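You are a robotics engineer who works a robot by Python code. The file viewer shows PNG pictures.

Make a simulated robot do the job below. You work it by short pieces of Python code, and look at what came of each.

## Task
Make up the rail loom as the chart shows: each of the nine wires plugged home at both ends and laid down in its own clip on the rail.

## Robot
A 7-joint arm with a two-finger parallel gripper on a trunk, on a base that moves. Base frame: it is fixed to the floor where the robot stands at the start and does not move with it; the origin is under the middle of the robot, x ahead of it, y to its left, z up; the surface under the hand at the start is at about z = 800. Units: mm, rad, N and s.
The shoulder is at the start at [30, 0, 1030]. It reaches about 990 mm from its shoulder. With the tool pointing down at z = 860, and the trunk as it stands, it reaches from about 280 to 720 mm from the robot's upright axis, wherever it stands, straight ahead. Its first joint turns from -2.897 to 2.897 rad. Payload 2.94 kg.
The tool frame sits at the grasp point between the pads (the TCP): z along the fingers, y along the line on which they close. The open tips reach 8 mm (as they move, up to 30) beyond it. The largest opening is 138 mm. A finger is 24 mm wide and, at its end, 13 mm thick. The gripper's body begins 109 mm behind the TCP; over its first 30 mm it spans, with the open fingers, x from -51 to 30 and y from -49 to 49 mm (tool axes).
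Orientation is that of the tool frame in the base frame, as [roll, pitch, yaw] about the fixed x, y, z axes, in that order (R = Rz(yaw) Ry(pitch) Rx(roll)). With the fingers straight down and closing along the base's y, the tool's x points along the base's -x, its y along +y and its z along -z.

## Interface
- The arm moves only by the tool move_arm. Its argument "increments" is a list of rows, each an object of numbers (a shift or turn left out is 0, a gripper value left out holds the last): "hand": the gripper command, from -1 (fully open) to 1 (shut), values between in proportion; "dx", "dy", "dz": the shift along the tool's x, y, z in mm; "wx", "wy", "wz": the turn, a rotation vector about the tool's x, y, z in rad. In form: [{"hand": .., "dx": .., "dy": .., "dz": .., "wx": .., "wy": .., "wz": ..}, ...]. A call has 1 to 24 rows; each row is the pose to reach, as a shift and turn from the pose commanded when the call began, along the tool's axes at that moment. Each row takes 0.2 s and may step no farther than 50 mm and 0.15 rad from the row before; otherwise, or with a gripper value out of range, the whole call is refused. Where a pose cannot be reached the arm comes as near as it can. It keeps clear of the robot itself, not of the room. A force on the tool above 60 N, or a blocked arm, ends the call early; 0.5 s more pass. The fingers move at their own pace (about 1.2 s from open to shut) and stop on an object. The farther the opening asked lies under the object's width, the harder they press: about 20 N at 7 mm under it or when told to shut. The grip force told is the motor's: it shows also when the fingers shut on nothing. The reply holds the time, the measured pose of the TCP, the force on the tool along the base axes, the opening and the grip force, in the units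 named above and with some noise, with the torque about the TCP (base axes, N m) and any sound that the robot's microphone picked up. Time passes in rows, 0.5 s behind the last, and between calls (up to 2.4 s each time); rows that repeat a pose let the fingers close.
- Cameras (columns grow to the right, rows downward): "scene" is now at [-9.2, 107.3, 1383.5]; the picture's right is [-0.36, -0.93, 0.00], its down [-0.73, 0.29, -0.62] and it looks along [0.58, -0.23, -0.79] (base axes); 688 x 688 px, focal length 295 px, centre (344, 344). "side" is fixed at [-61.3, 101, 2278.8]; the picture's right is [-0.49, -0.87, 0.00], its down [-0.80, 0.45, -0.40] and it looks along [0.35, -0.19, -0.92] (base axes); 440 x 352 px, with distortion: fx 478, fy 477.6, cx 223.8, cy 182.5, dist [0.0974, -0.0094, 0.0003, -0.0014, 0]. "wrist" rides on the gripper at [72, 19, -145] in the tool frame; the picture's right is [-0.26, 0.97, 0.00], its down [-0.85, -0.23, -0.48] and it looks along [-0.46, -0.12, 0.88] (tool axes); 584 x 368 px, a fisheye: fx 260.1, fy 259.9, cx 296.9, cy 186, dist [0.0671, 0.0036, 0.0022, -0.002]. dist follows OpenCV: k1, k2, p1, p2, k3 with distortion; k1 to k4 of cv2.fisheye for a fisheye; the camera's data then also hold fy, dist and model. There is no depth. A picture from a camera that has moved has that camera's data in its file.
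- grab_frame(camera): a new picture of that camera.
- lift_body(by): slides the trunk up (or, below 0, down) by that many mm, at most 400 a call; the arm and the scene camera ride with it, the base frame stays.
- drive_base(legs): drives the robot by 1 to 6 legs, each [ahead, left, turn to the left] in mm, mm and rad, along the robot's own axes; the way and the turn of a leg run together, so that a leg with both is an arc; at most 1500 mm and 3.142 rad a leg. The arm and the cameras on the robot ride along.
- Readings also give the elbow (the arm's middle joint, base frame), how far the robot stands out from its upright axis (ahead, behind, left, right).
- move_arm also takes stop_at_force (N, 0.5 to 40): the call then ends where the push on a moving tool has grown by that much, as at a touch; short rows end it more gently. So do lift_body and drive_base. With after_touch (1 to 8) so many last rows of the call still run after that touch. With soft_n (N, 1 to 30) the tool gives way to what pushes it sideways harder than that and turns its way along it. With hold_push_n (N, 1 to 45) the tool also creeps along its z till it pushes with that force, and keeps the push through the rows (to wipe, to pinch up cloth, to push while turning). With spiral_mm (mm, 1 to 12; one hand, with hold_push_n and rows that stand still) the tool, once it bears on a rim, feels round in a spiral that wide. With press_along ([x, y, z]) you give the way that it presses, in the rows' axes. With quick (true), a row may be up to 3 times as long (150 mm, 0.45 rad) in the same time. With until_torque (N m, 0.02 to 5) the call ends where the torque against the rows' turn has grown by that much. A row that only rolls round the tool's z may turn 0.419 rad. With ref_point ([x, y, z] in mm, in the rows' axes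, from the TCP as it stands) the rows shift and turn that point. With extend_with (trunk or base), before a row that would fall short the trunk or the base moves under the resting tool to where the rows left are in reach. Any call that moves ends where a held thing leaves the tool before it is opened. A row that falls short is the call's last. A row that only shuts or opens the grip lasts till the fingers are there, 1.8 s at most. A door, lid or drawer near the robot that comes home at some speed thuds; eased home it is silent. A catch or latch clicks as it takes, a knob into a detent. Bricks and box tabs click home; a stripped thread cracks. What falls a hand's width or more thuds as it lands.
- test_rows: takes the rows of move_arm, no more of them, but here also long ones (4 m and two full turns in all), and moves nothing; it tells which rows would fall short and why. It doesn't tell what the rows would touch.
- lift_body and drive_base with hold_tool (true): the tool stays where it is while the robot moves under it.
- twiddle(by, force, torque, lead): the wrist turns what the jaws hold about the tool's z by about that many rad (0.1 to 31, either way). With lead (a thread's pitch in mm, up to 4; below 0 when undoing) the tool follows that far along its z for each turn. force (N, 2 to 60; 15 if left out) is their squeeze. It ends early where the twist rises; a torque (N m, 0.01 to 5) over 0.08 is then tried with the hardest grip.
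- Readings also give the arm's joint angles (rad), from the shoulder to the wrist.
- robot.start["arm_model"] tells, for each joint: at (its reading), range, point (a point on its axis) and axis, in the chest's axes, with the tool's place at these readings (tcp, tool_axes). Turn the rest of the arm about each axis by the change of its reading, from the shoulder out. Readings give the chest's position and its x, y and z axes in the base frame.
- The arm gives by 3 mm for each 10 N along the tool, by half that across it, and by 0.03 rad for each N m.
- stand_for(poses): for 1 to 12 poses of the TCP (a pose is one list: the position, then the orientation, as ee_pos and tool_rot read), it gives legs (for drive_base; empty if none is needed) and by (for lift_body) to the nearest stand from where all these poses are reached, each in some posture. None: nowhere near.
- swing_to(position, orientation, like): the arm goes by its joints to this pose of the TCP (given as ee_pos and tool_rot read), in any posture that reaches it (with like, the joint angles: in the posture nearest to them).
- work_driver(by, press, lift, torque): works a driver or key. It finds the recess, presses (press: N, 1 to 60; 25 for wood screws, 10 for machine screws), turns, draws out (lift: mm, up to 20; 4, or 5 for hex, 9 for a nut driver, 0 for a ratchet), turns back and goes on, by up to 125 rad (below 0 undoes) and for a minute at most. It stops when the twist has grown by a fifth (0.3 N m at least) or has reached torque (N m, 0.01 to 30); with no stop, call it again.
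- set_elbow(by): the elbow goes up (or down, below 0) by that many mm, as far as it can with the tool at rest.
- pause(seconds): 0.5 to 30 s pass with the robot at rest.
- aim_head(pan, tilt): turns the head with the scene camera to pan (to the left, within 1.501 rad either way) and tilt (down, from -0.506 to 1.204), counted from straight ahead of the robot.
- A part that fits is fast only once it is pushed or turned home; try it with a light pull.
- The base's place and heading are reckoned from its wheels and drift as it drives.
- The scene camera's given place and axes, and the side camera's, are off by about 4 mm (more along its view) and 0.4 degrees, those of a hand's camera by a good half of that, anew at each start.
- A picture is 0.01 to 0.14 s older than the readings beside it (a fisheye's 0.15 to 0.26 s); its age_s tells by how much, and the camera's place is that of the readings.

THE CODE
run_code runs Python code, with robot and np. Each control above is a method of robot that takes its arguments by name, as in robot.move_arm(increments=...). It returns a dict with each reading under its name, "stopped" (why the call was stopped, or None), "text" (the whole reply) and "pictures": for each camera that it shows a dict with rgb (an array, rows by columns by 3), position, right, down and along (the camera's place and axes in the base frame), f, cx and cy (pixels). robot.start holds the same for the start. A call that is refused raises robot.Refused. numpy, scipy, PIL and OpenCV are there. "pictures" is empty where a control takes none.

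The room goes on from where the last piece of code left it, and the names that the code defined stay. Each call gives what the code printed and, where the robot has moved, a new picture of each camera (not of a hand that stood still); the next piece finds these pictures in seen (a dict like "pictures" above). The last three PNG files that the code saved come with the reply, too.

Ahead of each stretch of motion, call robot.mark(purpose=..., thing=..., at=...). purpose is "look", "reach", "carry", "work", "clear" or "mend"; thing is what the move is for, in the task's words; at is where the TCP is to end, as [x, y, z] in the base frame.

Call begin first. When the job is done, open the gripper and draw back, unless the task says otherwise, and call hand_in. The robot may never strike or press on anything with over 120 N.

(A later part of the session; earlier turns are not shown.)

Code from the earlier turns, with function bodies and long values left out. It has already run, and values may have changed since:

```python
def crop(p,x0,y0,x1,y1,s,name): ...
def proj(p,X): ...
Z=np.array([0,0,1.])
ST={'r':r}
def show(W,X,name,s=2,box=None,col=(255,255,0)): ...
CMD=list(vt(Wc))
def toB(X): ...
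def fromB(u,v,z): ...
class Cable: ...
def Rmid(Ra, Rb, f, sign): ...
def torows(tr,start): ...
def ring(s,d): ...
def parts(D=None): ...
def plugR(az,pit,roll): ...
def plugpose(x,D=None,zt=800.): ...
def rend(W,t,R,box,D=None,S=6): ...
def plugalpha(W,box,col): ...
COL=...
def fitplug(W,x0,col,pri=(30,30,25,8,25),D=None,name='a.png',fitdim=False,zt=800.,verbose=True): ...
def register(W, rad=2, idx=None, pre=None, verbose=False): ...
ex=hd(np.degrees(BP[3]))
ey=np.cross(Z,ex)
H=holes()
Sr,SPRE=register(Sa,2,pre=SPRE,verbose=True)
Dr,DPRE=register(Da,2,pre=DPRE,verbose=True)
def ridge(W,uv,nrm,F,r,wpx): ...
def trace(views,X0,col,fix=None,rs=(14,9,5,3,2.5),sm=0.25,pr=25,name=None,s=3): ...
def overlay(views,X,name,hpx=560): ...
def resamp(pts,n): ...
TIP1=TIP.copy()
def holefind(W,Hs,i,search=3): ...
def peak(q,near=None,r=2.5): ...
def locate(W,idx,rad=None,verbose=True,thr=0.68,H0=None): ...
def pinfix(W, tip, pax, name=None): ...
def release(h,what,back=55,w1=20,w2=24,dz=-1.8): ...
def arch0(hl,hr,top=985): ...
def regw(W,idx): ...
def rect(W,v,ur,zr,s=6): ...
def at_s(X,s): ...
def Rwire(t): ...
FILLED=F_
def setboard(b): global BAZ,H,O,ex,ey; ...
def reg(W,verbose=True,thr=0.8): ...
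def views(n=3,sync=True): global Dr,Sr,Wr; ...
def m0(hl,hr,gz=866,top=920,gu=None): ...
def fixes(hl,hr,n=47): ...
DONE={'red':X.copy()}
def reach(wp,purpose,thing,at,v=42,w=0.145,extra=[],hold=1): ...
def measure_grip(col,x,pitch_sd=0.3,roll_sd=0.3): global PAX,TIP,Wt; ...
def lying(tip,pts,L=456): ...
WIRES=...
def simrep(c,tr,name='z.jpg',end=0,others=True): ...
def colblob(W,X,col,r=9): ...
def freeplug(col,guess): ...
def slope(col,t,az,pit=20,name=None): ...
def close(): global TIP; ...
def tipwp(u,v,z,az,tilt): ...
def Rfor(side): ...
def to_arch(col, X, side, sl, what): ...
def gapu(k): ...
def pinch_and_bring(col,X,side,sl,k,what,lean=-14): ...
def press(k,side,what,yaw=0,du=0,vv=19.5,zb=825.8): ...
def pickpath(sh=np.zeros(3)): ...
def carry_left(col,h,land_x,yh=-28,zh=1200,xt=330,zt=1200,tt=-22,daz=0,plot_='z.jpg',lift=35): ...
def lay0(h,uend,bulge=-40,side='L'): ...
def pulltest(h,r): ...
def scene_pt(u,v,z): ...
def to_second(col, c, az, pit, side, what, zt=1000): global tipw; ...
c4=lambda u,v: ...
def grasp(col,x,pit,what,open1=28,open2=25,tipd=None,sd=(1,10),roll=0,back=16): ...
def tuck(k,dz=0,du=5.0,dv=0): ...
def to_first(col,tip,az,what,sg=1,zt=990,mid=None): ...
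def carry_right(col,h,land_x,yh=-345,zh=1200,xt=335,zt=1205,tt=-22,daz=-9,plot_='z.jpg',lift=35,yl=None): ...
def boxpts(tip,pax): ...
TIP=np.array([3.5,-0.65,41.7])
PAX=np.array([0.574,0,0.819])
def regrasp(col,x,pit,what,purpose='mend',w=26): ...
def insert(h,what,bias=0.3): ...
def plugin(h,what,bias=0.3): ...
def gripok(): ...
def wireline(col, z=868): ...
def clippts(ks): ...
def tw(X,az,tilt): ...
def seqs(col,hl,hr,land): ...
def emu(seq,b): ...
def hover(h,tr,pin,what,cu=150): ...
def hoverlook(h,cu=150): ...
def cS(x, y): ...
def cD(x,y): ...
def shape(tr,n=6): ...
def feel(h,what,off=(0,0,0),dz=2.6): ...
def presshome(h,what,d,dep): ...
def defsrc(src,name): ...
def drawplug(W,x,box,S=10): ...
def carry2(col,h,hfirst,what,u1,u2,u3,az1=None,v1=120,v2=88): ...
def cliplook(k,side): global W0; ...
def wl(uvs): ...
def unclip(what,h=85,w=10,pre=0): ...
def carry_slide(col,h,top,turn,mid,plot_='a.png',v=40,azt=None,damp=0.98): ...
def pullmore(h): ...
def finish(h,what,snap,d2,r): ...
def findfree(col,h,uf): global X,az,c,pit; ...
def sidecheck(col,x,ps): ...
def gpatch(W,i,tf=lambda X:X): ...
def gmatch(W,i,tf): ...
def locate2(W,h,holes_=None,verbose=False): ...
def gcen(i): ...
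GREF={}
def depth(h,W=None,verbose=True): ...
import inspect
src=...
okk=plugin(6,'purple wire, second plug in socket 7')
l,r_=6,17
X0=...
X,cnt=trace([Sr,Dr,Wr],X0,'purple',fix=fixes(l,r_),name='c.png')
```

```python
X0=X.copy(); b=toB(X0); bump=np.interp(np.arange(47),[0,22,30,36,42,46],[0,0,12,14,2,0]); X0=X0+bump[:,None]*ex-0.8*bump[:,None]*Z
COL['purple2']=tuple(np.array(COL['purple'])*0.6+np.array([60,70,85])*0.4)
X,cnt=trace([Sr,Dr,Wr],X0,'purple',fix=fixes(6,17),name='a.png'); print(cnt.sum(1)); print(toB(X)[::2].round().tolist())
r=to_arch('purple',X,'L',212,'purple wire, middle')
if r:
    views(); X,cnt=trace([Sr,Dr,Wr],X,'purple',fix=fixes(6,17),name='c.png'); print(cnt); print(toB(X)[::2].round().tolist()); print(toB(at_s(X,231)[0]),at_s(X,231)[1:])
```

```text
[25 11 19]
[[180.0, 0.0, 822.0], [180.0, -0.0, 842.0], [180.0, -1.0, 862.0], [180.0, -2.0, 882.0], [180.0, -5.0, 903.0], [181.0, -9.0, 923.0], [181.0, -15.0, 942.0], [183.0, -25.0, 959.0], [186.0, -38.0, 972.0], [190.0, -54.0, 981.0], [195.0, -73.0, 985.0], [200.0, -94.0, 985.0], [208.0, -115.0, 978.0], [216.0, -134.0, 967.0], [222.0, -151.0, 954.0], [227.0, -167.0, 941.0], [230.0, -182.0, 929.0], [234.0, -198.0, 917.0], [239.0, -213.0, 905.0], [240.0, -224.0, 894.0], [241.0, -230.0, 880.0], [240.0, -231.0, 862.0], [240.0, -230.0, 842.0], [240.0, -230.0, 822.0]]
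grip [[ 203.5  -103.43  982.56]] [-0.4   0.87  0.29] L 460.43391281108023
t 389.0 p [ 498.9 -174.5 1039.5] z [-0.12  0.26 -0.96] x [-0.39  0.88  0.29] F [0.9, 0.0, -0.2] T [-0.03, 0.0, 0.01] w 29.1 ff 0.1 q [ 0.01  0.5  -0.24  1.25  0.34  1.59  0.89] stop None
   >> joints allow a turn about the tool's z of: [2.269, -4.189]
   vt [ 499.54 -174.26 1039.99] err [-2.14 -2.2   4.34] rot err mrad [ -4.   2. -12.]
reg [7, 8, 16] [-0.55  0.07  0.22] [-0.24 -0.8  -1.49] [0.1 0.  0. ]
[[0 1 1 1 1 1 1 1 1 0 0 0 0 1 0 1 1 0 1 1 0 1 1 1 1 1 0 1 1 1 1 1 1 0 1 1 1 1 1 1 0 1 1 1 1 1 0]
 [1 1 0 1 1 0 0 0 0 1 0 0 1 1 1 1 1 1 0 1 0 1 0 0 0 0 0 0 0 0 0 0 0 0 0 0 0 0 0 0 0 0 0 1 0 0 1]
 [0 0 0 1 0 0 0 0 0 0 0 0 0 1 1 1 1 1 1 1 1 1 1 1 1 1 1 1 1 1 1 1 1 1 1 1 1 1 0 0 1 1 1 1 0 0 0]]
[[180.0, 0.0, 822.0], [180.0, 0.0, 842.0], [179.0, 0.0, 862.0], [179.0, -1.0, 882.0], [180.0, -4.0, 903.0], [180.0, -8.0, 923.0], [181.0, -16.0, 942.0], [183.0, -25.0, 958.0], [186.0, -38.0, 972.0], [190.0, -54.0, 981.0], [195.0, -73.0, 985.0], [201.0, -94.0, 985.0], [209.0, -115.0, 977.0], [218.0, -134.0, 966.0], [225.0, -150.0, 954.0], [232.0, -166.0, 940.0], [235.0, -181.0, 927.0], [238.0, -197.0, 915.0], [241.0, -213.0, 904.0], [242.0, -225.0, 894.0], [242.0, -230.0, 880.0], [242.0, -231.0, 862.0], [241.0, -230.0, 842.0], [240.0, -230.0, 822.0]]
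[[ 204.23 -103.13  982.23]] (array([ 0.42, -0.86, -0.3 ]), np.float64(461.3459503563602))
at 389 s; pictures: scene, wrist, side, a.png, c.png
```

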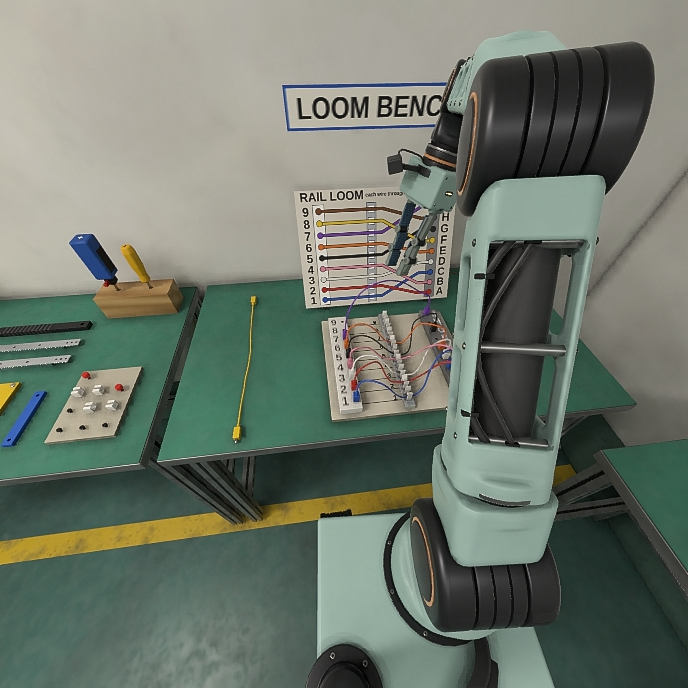

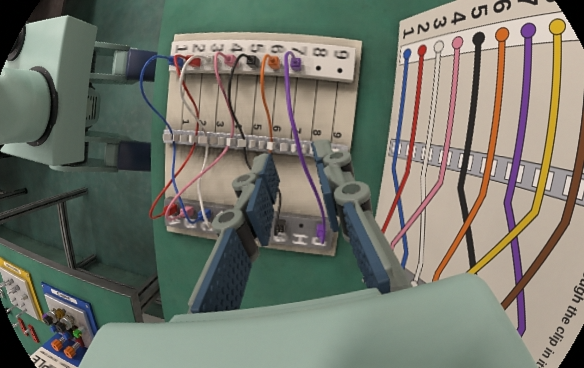

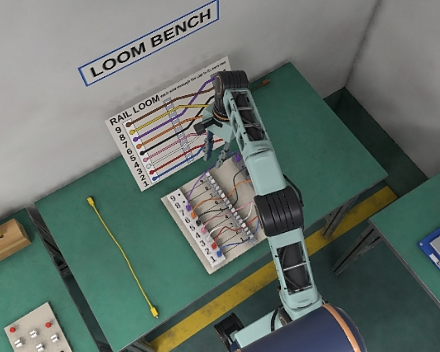

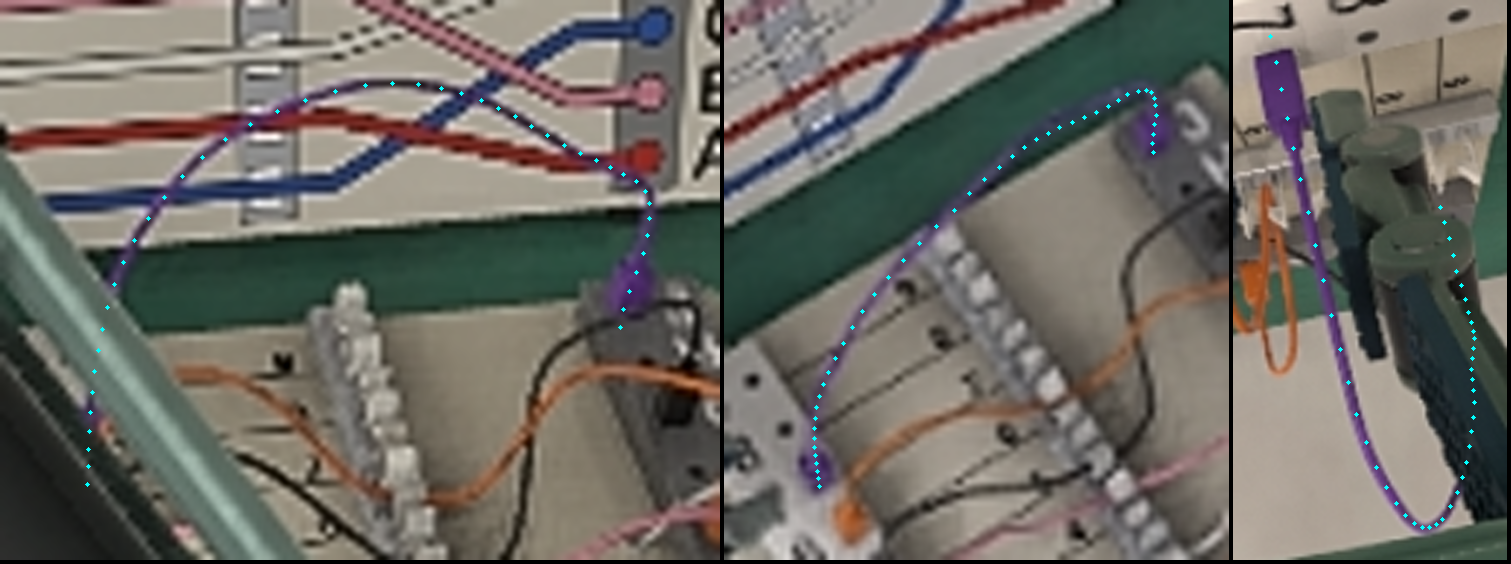

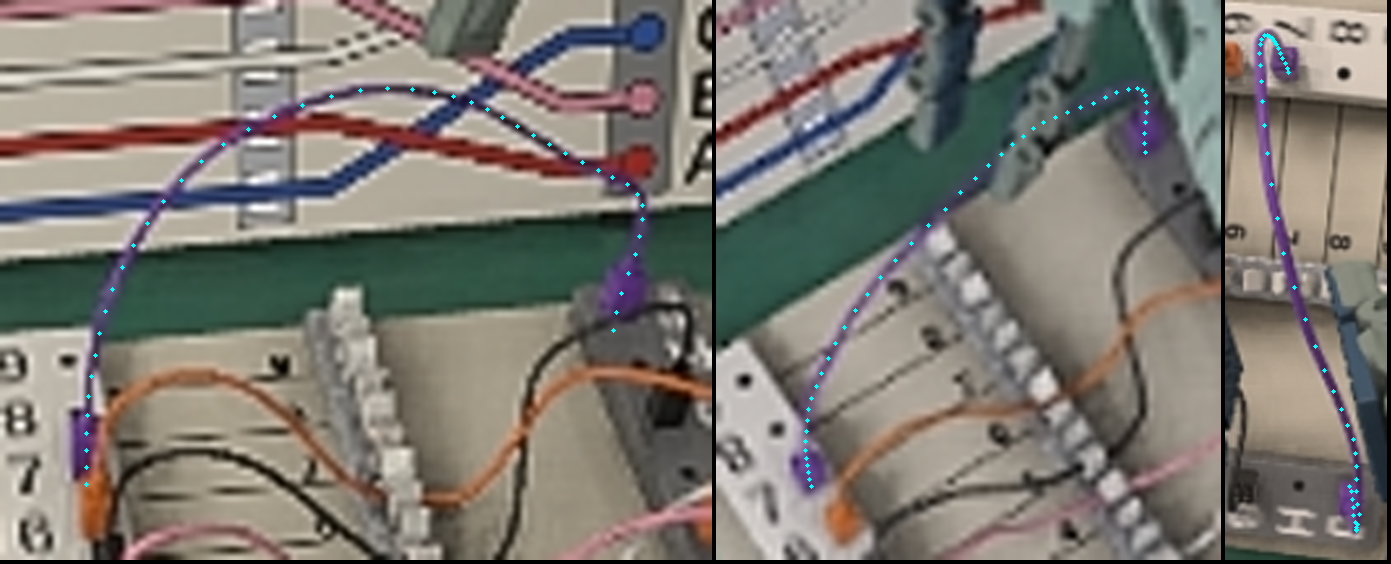

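```python
r=pinch_and_bring('purple',X,'L',212,6,'purple wire to clip 7',lean=-2)
if r: cliplook(6,'L')
```

```text
t 390.7 p [ 500.3 -163.5 1003.2] z [-0.13  0.27 -0.95] x [-0.41  0.86  0.3 ] F [0.1, 0.2, 0.6] T [0.0, -0.02, 0.0] w 2.1 ff 19.8 q [-0.    0.52 -0.22  1.33  0.35  1.5   0.86] stop None
   >> mean force: [0.04, -0.19, 0.24]
   >> joints allow a turn about the tool's z of: [2.269, -4.887]
   vt [ 499.52 -164.   1003.9 ] err [ 1.01 -0.96  0.19] rot err mrad [ 5. -3. -5.]
t 392.7 p [ 477.3 -187.   890.8] z [ 0.01 -0.07 -1.  ] x [-0.06  1.   -0.07] F [1.0, 0.3, -0.4] T [-0.04, -0.02, 0.0] w 2.1 ff 19.5 q [-0.25  0.46 -0.36  1.76  0.11  0.95  1.37] stop None
   >> joints allow a turn about the tool's z of: [2.269, -5.236]
   vt [ 475.68 -186.94  891.29] err [ 0.16  0.64 -0.14] rot err mrad [ 4. -1. -8.]
reg: too few holes
tips [ 183.83 -132.98  861.74]
tips [ 183.83 -132.98  861.74]
at 393 s; pictures: scene, wrist, side, a.png, b.png
```

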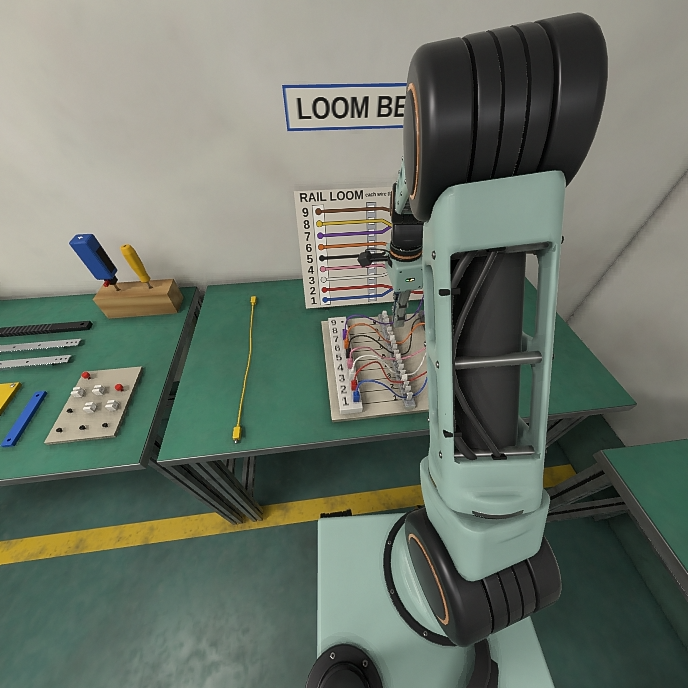

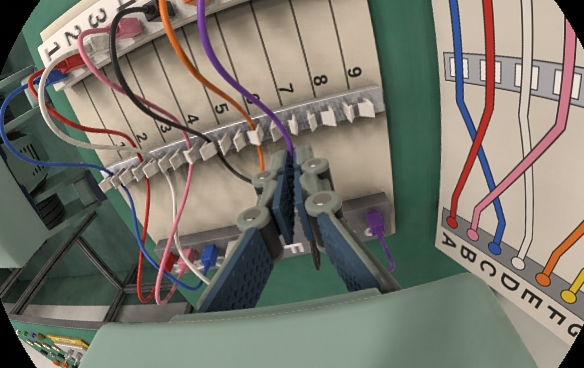

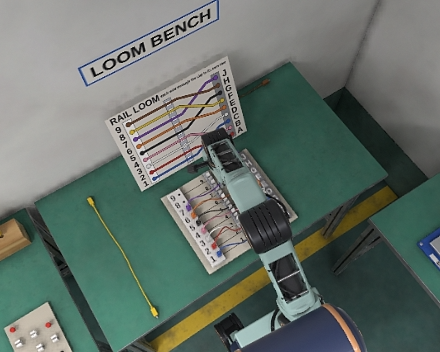

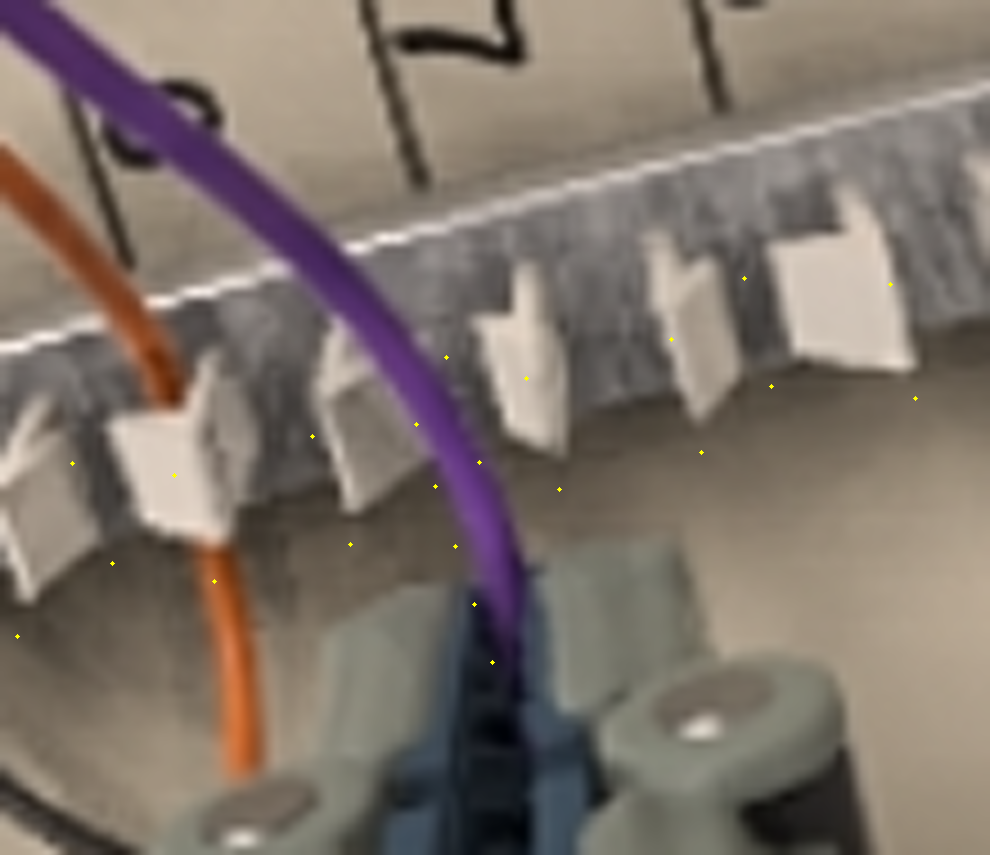

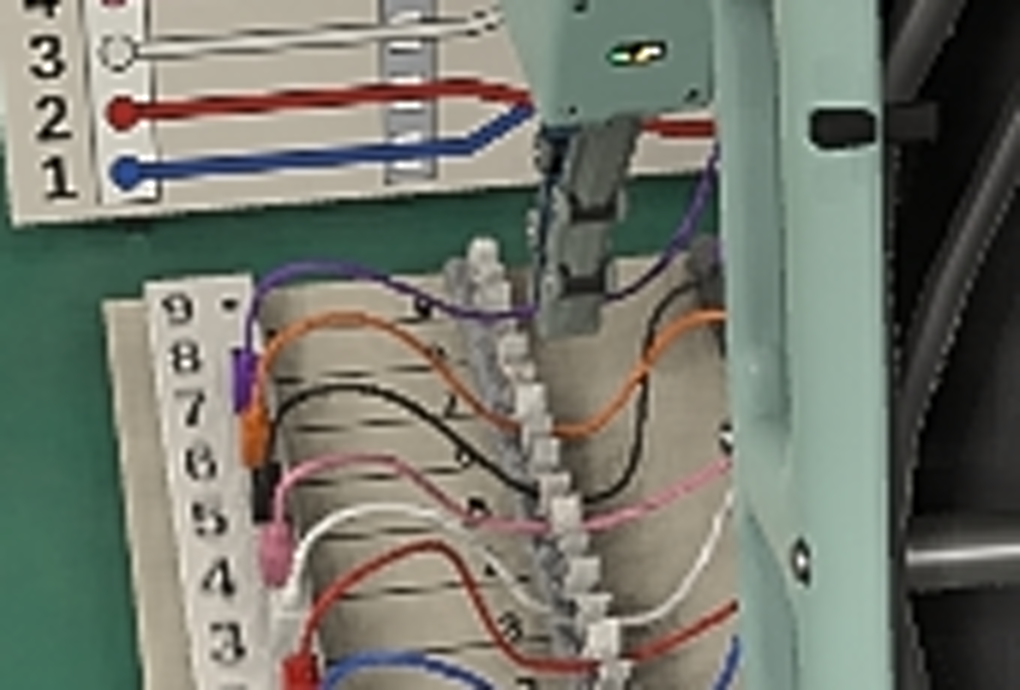

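```python
CMD[0]=CMD[0]-0.9*ex-2.4*ey
r=press(6,'L','purple wire into clip 7',yaw=0,du=0.3,vv=20)
show(Wr,clippts([5,6,7]),'a.png',9,(235,85,345,180))
```

```text
t 395.0 p [ 474.2 -187.2  853.7] z [ 0.   -0.07 -1.  ] x [-0.07  1.   -0.07] F [-0.9, -0.5, -0.4] T [-0.02, -0.03, 0.02] w 2.1 ff 20.4 q [-0.25  0.51 -0.35  1.8   0.12  0.86  1.36] stop None
   >> joints allow a turn about the tool's z of: [2.269, -5.236]
   vt [ 474.21 -186.94  854.93] err [-1.68  1.62 -0.3 ] rot err mrad [-1.  1. -2.]
reg: too few holes
tips [[ 182.34 -133.02  825.38]]
at 395 s; pictures: scene, wrist, side, b.png, a.png
```

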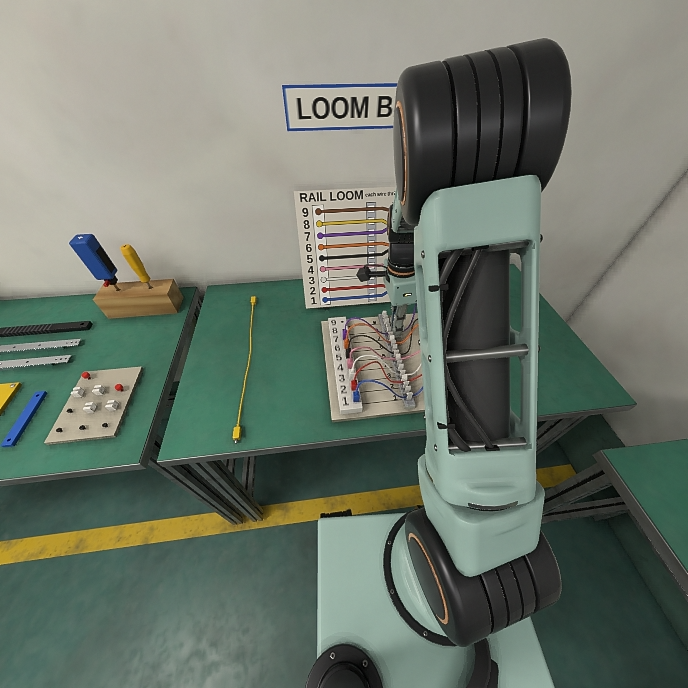

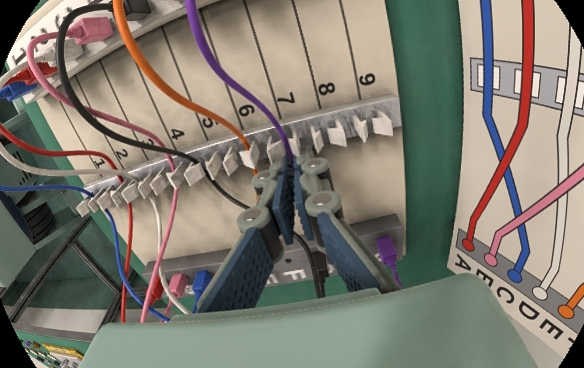

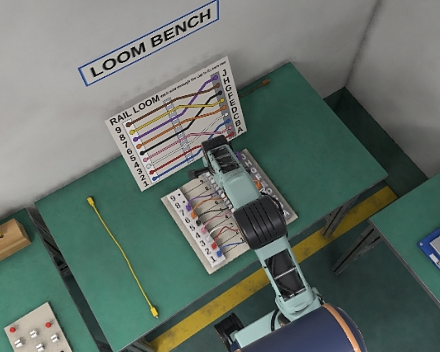

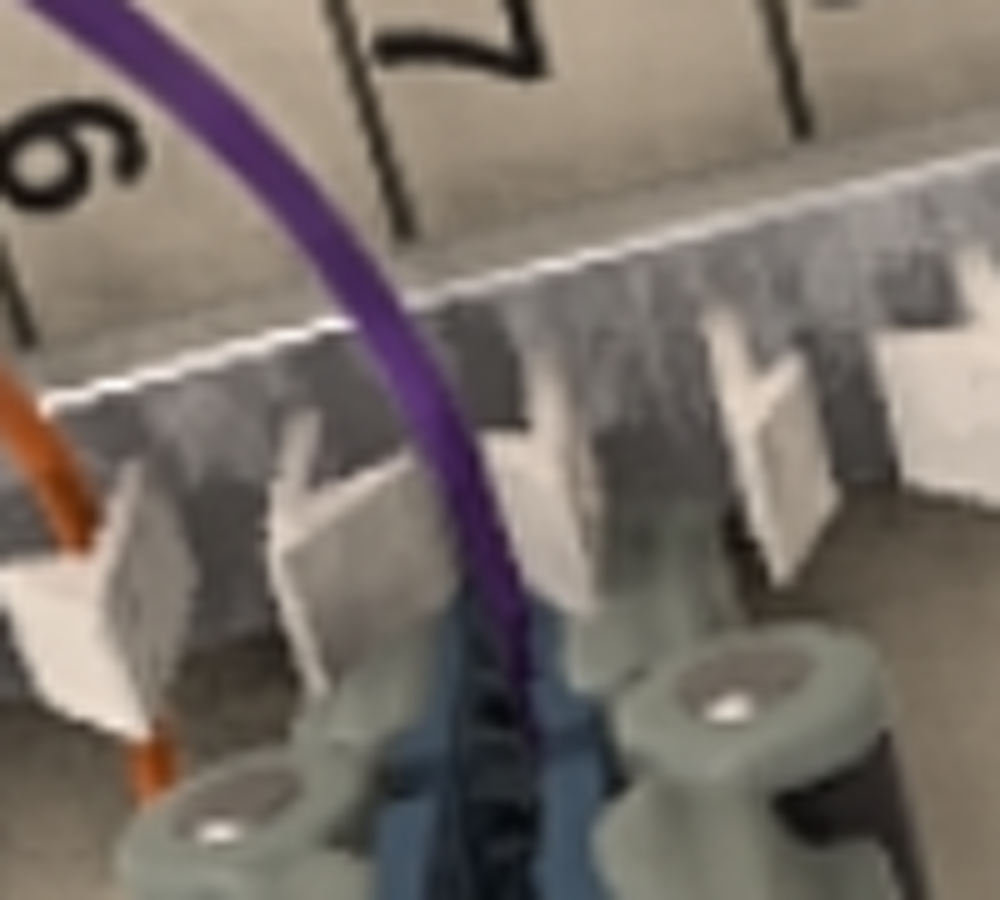

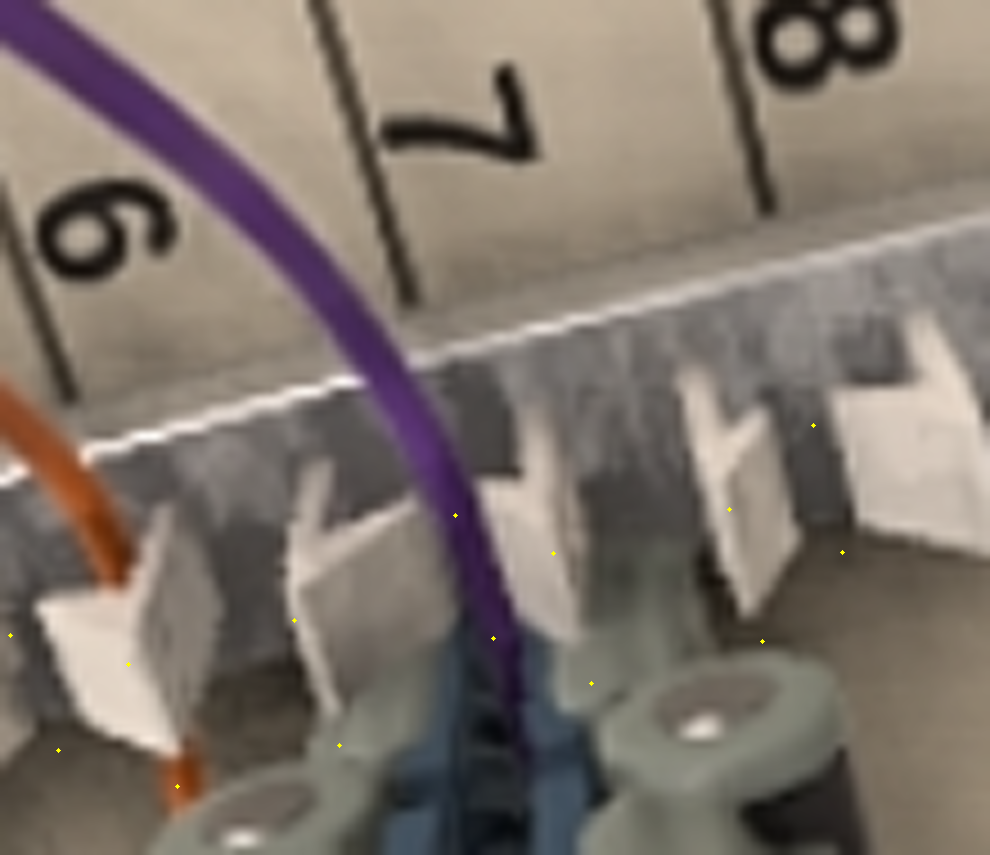

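```python
r=tuck(6,dz=-1.8,du=7.0,dv=-0.4)
```

```text
reg: too few holes
F [-0.8, -1.3, -1.2] tips [[ 174.7  -134.38  824.73]]
at 396 s; pictures: scene, wrist, side, b.png
```

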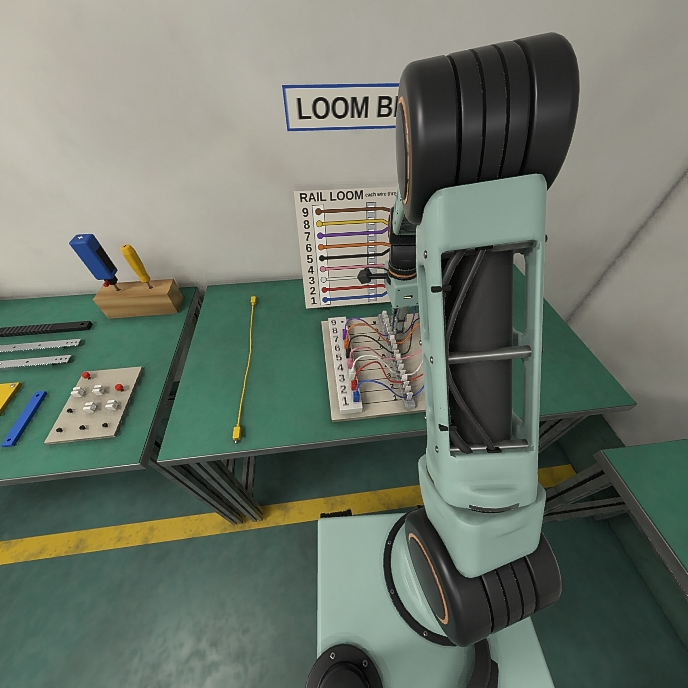

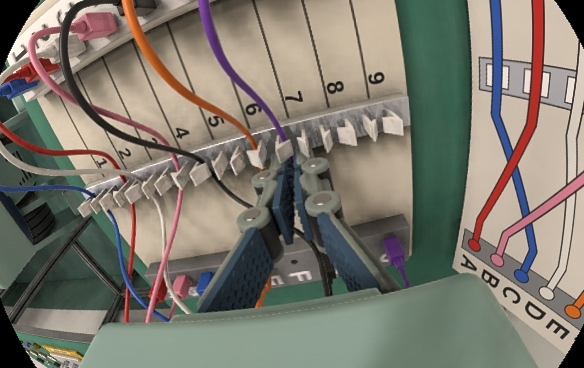

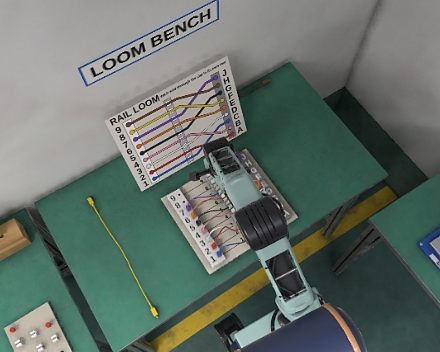

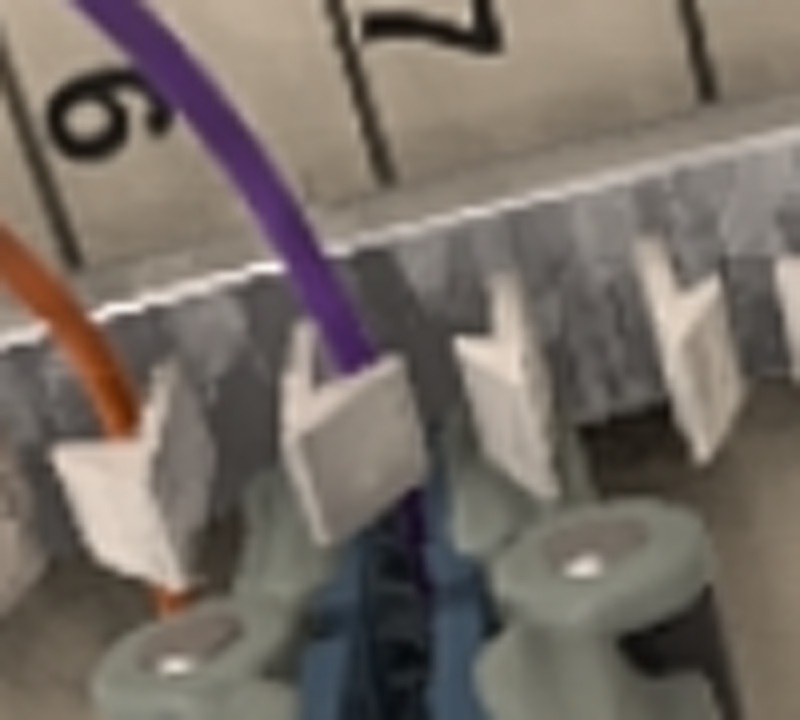

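```python
r=unclip('purple wire',h=100,w=9,pre=0)
crop(Wr,150,20,430,280,4,'a.png')
c=proj(Sr,fromB(150,-100,860)[None])[0]; crop(Sr,int(c[0])-80,int(c[1])-55,int(c[0])+90,int(c[1])+60,6,'b.png')
```

```text
t 398.1 p [ 470.4 -188.1  951.8] z [ 0.   -0.07 -1.  ] x [-0.07  1.   -0.07] F [0.2, 0.6, 0.2] T [-0.01, 0.01, 0.02] w 11.8 ff 0.2 q [-0.27  0.37 -0.38  1.7   0.07  1.09  1.39] stop None
   >> joints allow a turn about the tool's z of: [2.443, -4.712]
   vt [ 469.59 -186.98  953.39] err [ 0.65  2.46 -0.04] rot err mrad [ 1.  2. -2.]
reg: too few holes
at 398 s; pictures: scene, wrist, side, a.png, b.png
```

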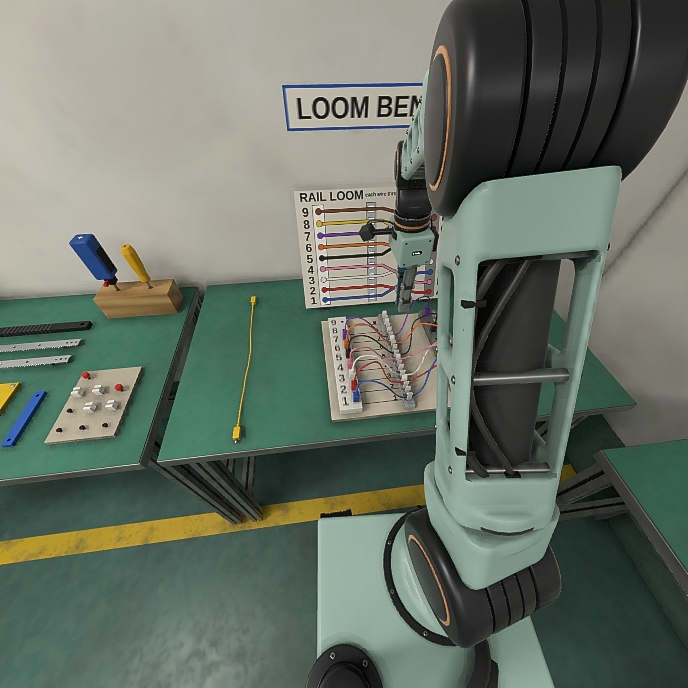

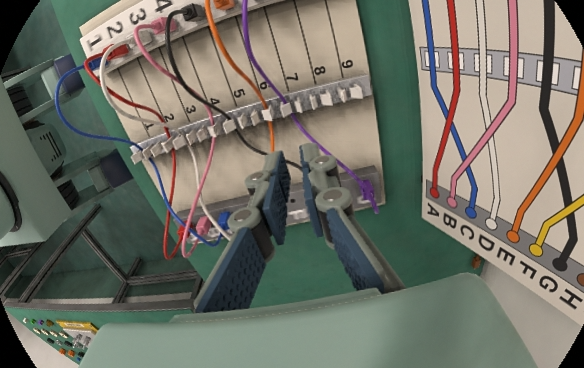

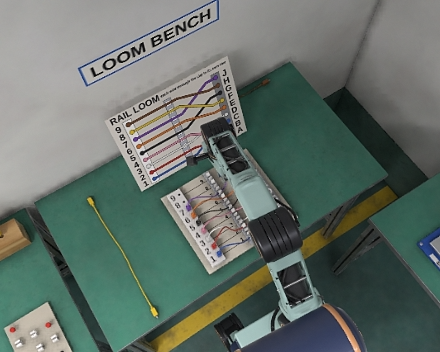

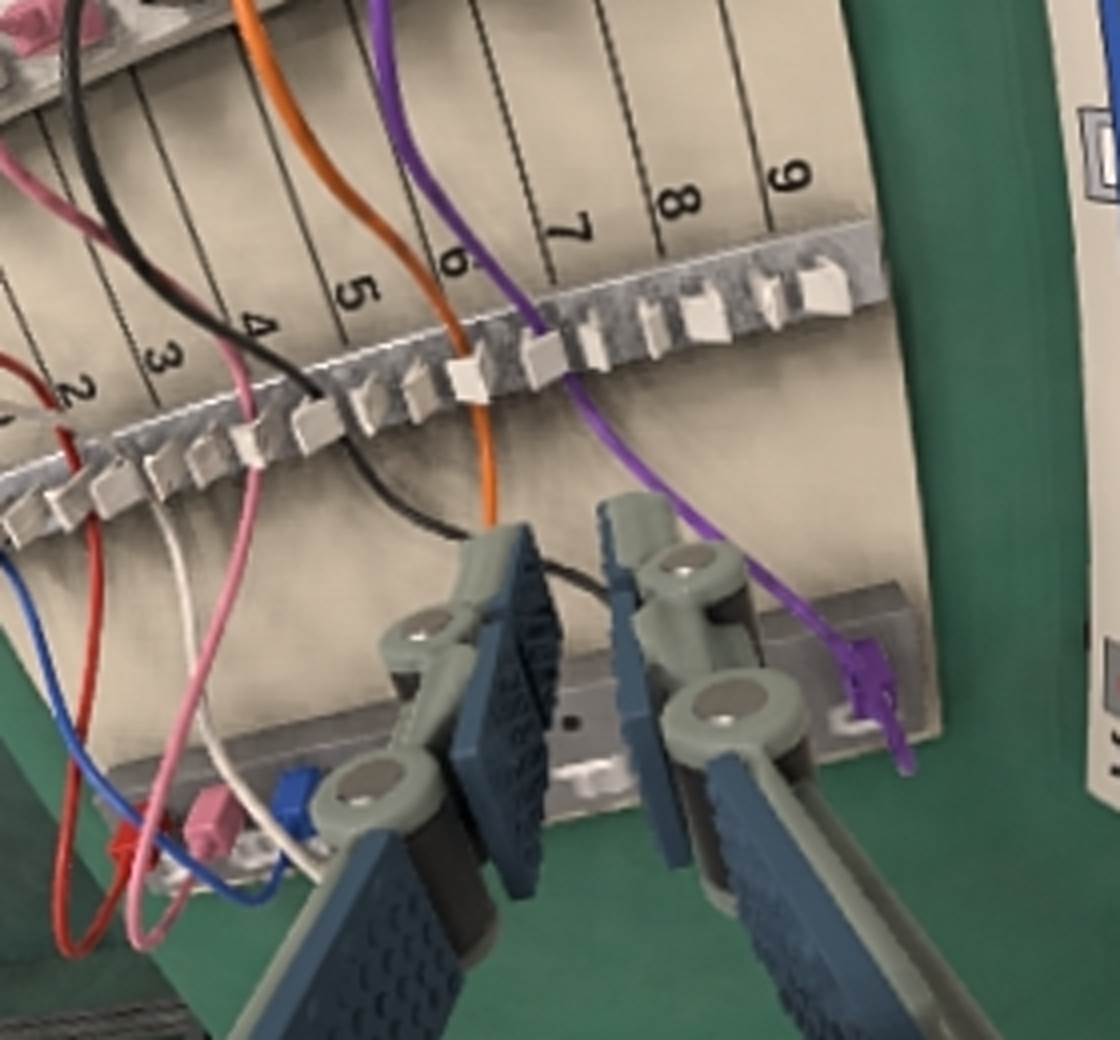

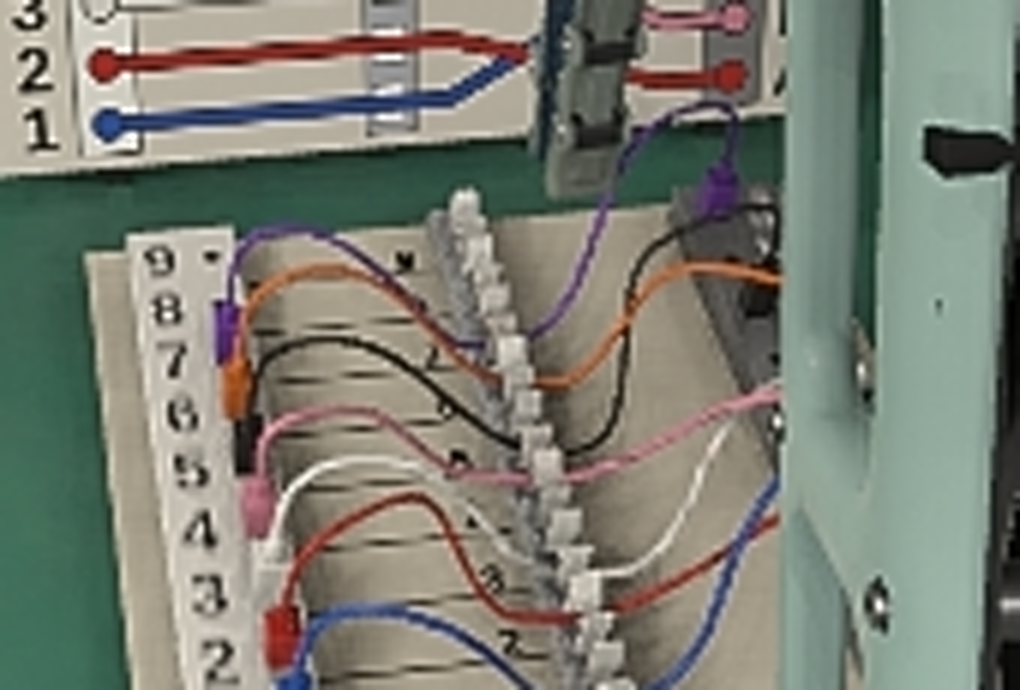

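```python
X0=resamp([H[6]-9*Z,H[6]+12*Z,H[6]+33*Z,fromB(178,-5,895),fromB(170,-35,905),fromB(160,-75,865),fromB(175,-115,836),fromB(195,-155,850),fromB(222,-190,895),fromB(240,-222,898),H[17]+33*Z,H[17]+12*Z,H[17]-9*Z],47)
X,cnt=trace([Sr,Dr,Wr],X0,'purple',fix=fixes(6,17),name='c.png'); print(toB(X)[::2].round().tolist()); DONE['purple']=X
out=to_first('yellow',np.array(WIRES['yellow'][0]),184,'yellow wire, near plug',sg=-1,zt=992)
print(out, ST['r']['elbow'])
```

```text
[[180.0, 0.0, 822.0], [180.0, 0.0, 841.0], [179.0, -0.0, 861.0], [179.0, -1.0, 880.0], [177.0, -8.0, 897.0], [173.0, -25.0, 905.0], [168.0, -43.0, 902.0], [166.0, -57.0, 890.0], [166.0, -69.0, 873.0], [167.0, -81.0, 856.0], [170.0, -95.0, 840.0], [174.0, -111.0, 829.0], [179.0, -129.0, 827.0], [186.0, -144.0, 834.0], [195.0, -156.0, 848.0], [206.0, -163.0, 865.0], [216.0, -172.0, 882.0], [225.0, -185.0, 895.0], [233.0, -202.0, 902.0], [240.0, -220.0, 899.0], [240.0, -228.0, 881.0], [240.0, -230.0, 861.0], [240.0, -230.0, 841.0], [240.0, -230.0, 822.0]]
t 402.0 p [254.3 182.1 867.7] z [-0.64 -0.04 -0.77] x [-0.77 -0.05  0.64] F [0.3, -0.5, -0.4] T [0.01, 0.06, -0.02] w 34.0 ff 0.0 q [-0.55  0.75  0.19  1.51  0.28  1.48  0.55] stop None
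   >> joints allow a turn about the tool's z of: [2.967, -4.538]
   vt [254.92 182.1  867.06] err [ 0.54 -0.96 -2.2 ] rot err mrad [-3.  1. -5.]
reg: too few holes
plug tip [212.79 178.36 806.23] az,pitch,roll [183.41   0.13  -0.01] dims [] cost 0.39
(array([212.79, 178.36, 806.23]), array([[-1.  ,  0.06, -0.  ],
       [-0.06, -1.  , -0.  ],
       [-0.  , -0.  ,  1.  ]]), array([212.79, 178.36, 183.41,   0.13,  -0.01])) [217.9, -10.7, 1265.3]
at 402 s; pictures: scene, wrist, side, c.png, a.png, b.png
```

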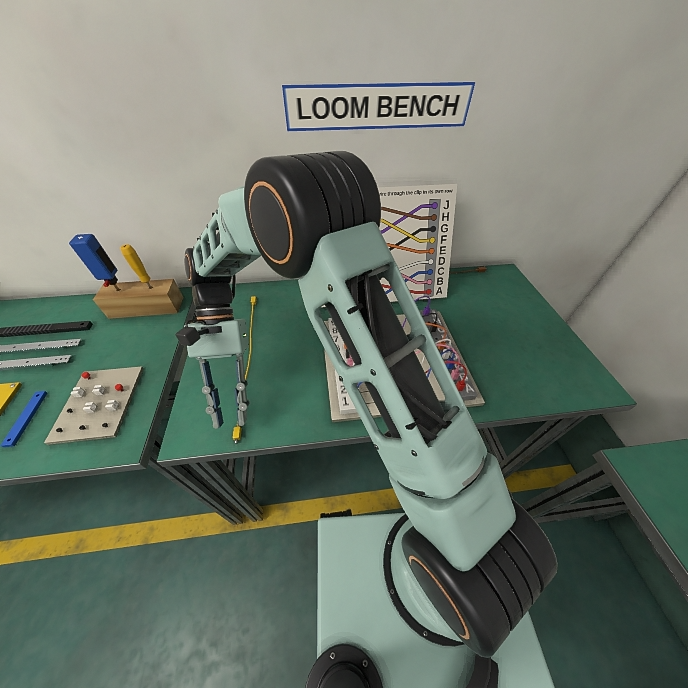

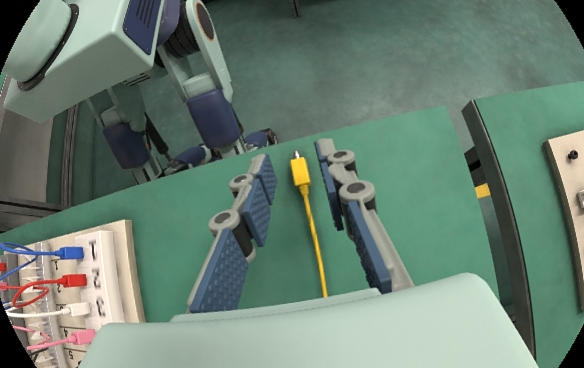

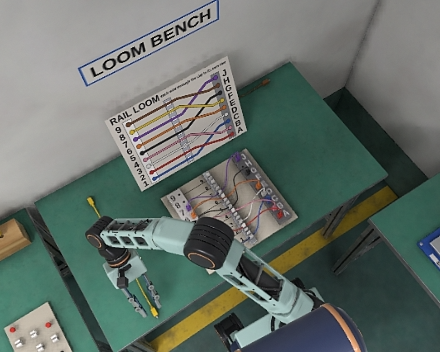

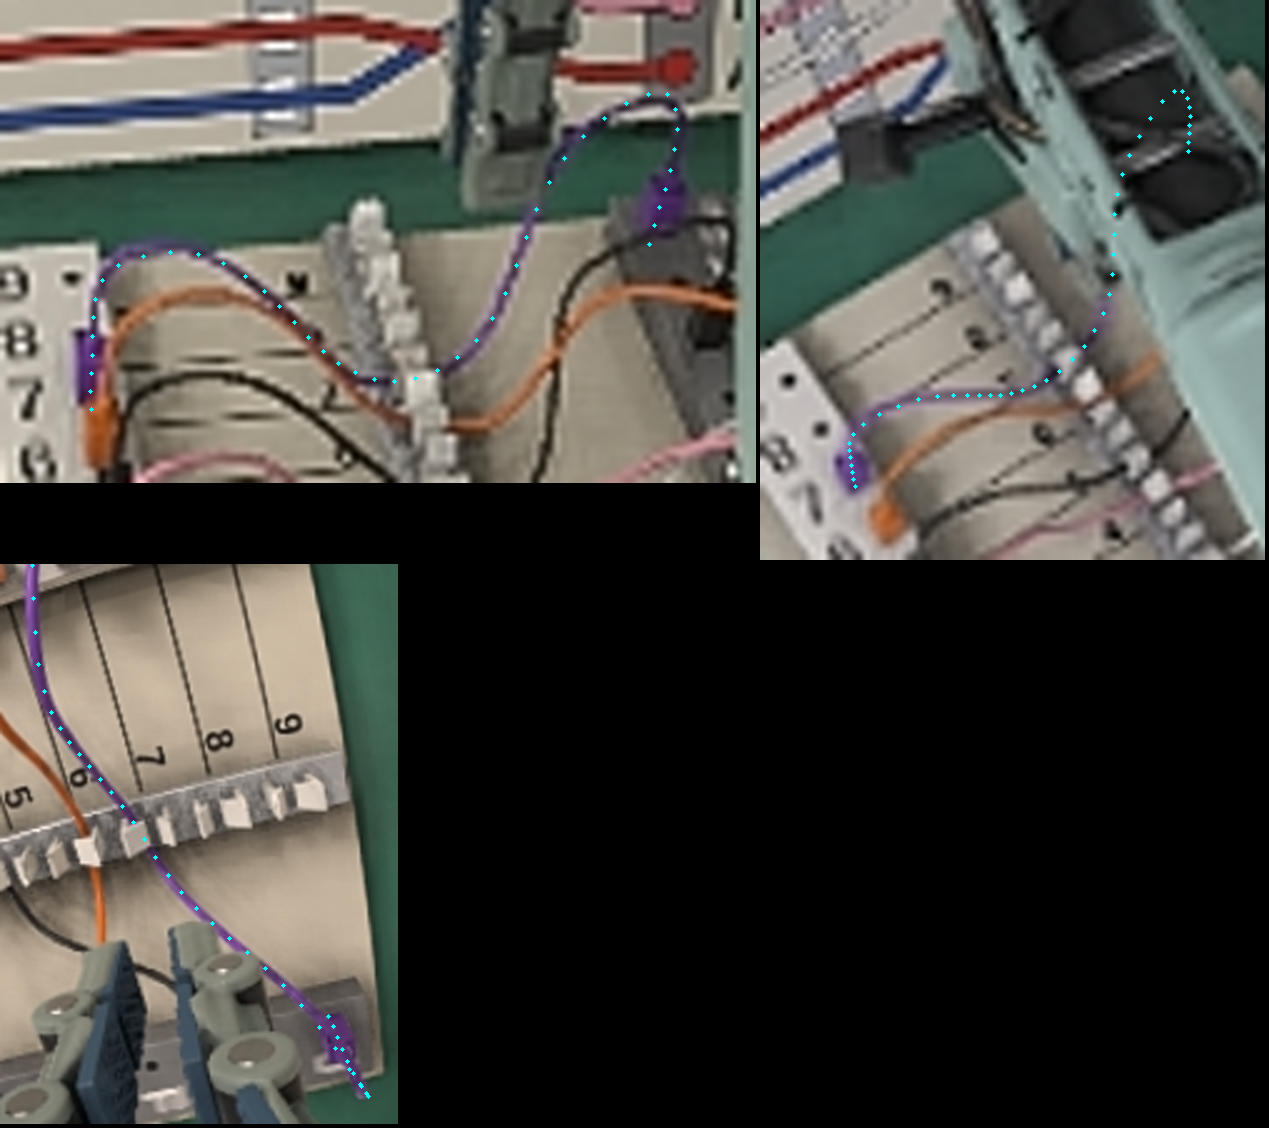

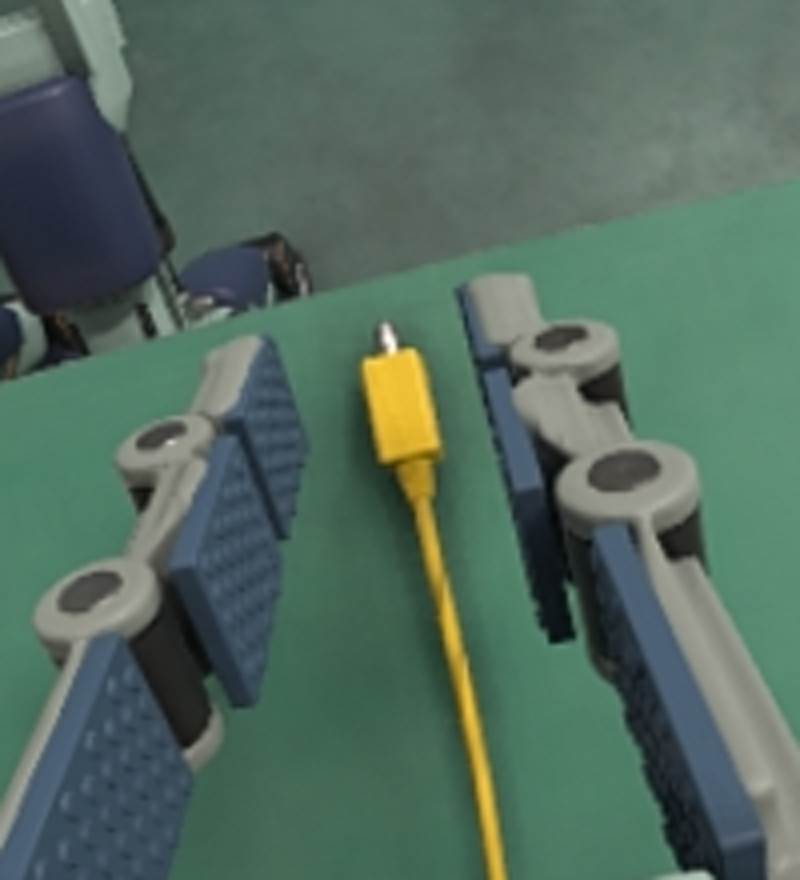

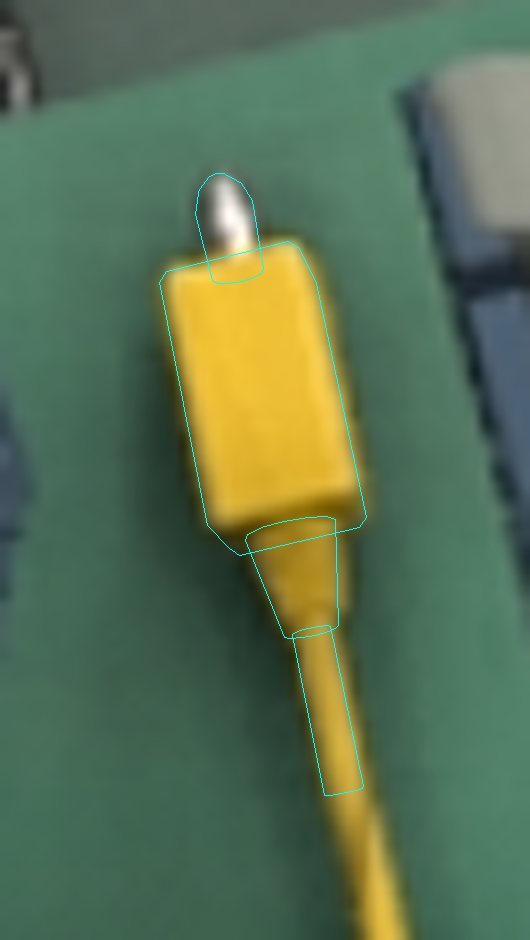

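```python
x=grasp('yellow',out[2],0,'yellow wire, near plug',tipd=TIP1,sd=(0.3,0.3))
print(TIP,PAX,gripok())
if gripok(): r=close(); print(TIP,PAX)
```

```text
plug tip [212.74 178.38 806.23] az,pitch,roll [183.39   0.14  -0.03] dims [] cost 0.39
apex [[-25.0, 228.0, 802.0], [-25.0, 241.0, 802.0], [-24.0, 263.0, 802.0], [-24.0, 276.0, 802.0]]
t 403.6 p [255.7 180.3 832.2] z [-0.71 -0.04 -0.71] x [-0.71 -0.04  0.71] F [-0.2, -0.2, -0.6] T [0.0, 0.0, -0.01] w 24.9 ff 0.1 q [-0.52  0.86  0.19  1.46  0.29  1.49  0.52] stop None
   >> joints allow a turn about the tool's z of: [2.793, -4.538]
   vt [254.22 179.88 833.1 ] err [ 0.06 -1.61  2.12] rot err mrad [-2.  2. -3.]
plug tip [212.05 178.18 806.4 ] az,pitch,roll [183.85   0.07   1.77] dims [] cost 0.7
tip in tool [10.61 -0.89 48.62] axis [ 0.71 -0.01  0.71] along 41.87598863103823 across -26.86800088627424
[10.61 -0.6  48.62] [0.71 0.   0.71] True
t 404.2 p [255.7 180.3 832.2] z [-0.71 -0.04 -0.71] x [-0.71 -0.04  0.71] F [0.2, 0.5, -0.4] T [0.0, 0.0, -0.04] w 13.4 ff 20.2 q [-0.52  0.86  0.19  1.46  0.29  1.49  0.52] stop None
   >> mean force: [0.23, -0.3, 0.22]
   >> joints allow a turn about the tool's z of: [2.793, -4.538]
   vt [254.16 179.97 833.08] err [ 0.01 -1.52  2.1 ] rot err mrad [-2.  1. -3.]
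pin px shift along,across 0.75 -0.39 width px 6.1 -> [11.19 -0.87 48.77]
[11.19 -0.87 48.77] [0.71 0.   0.71]
at 404 s; pictures: scene, wrist, side, b.png
```

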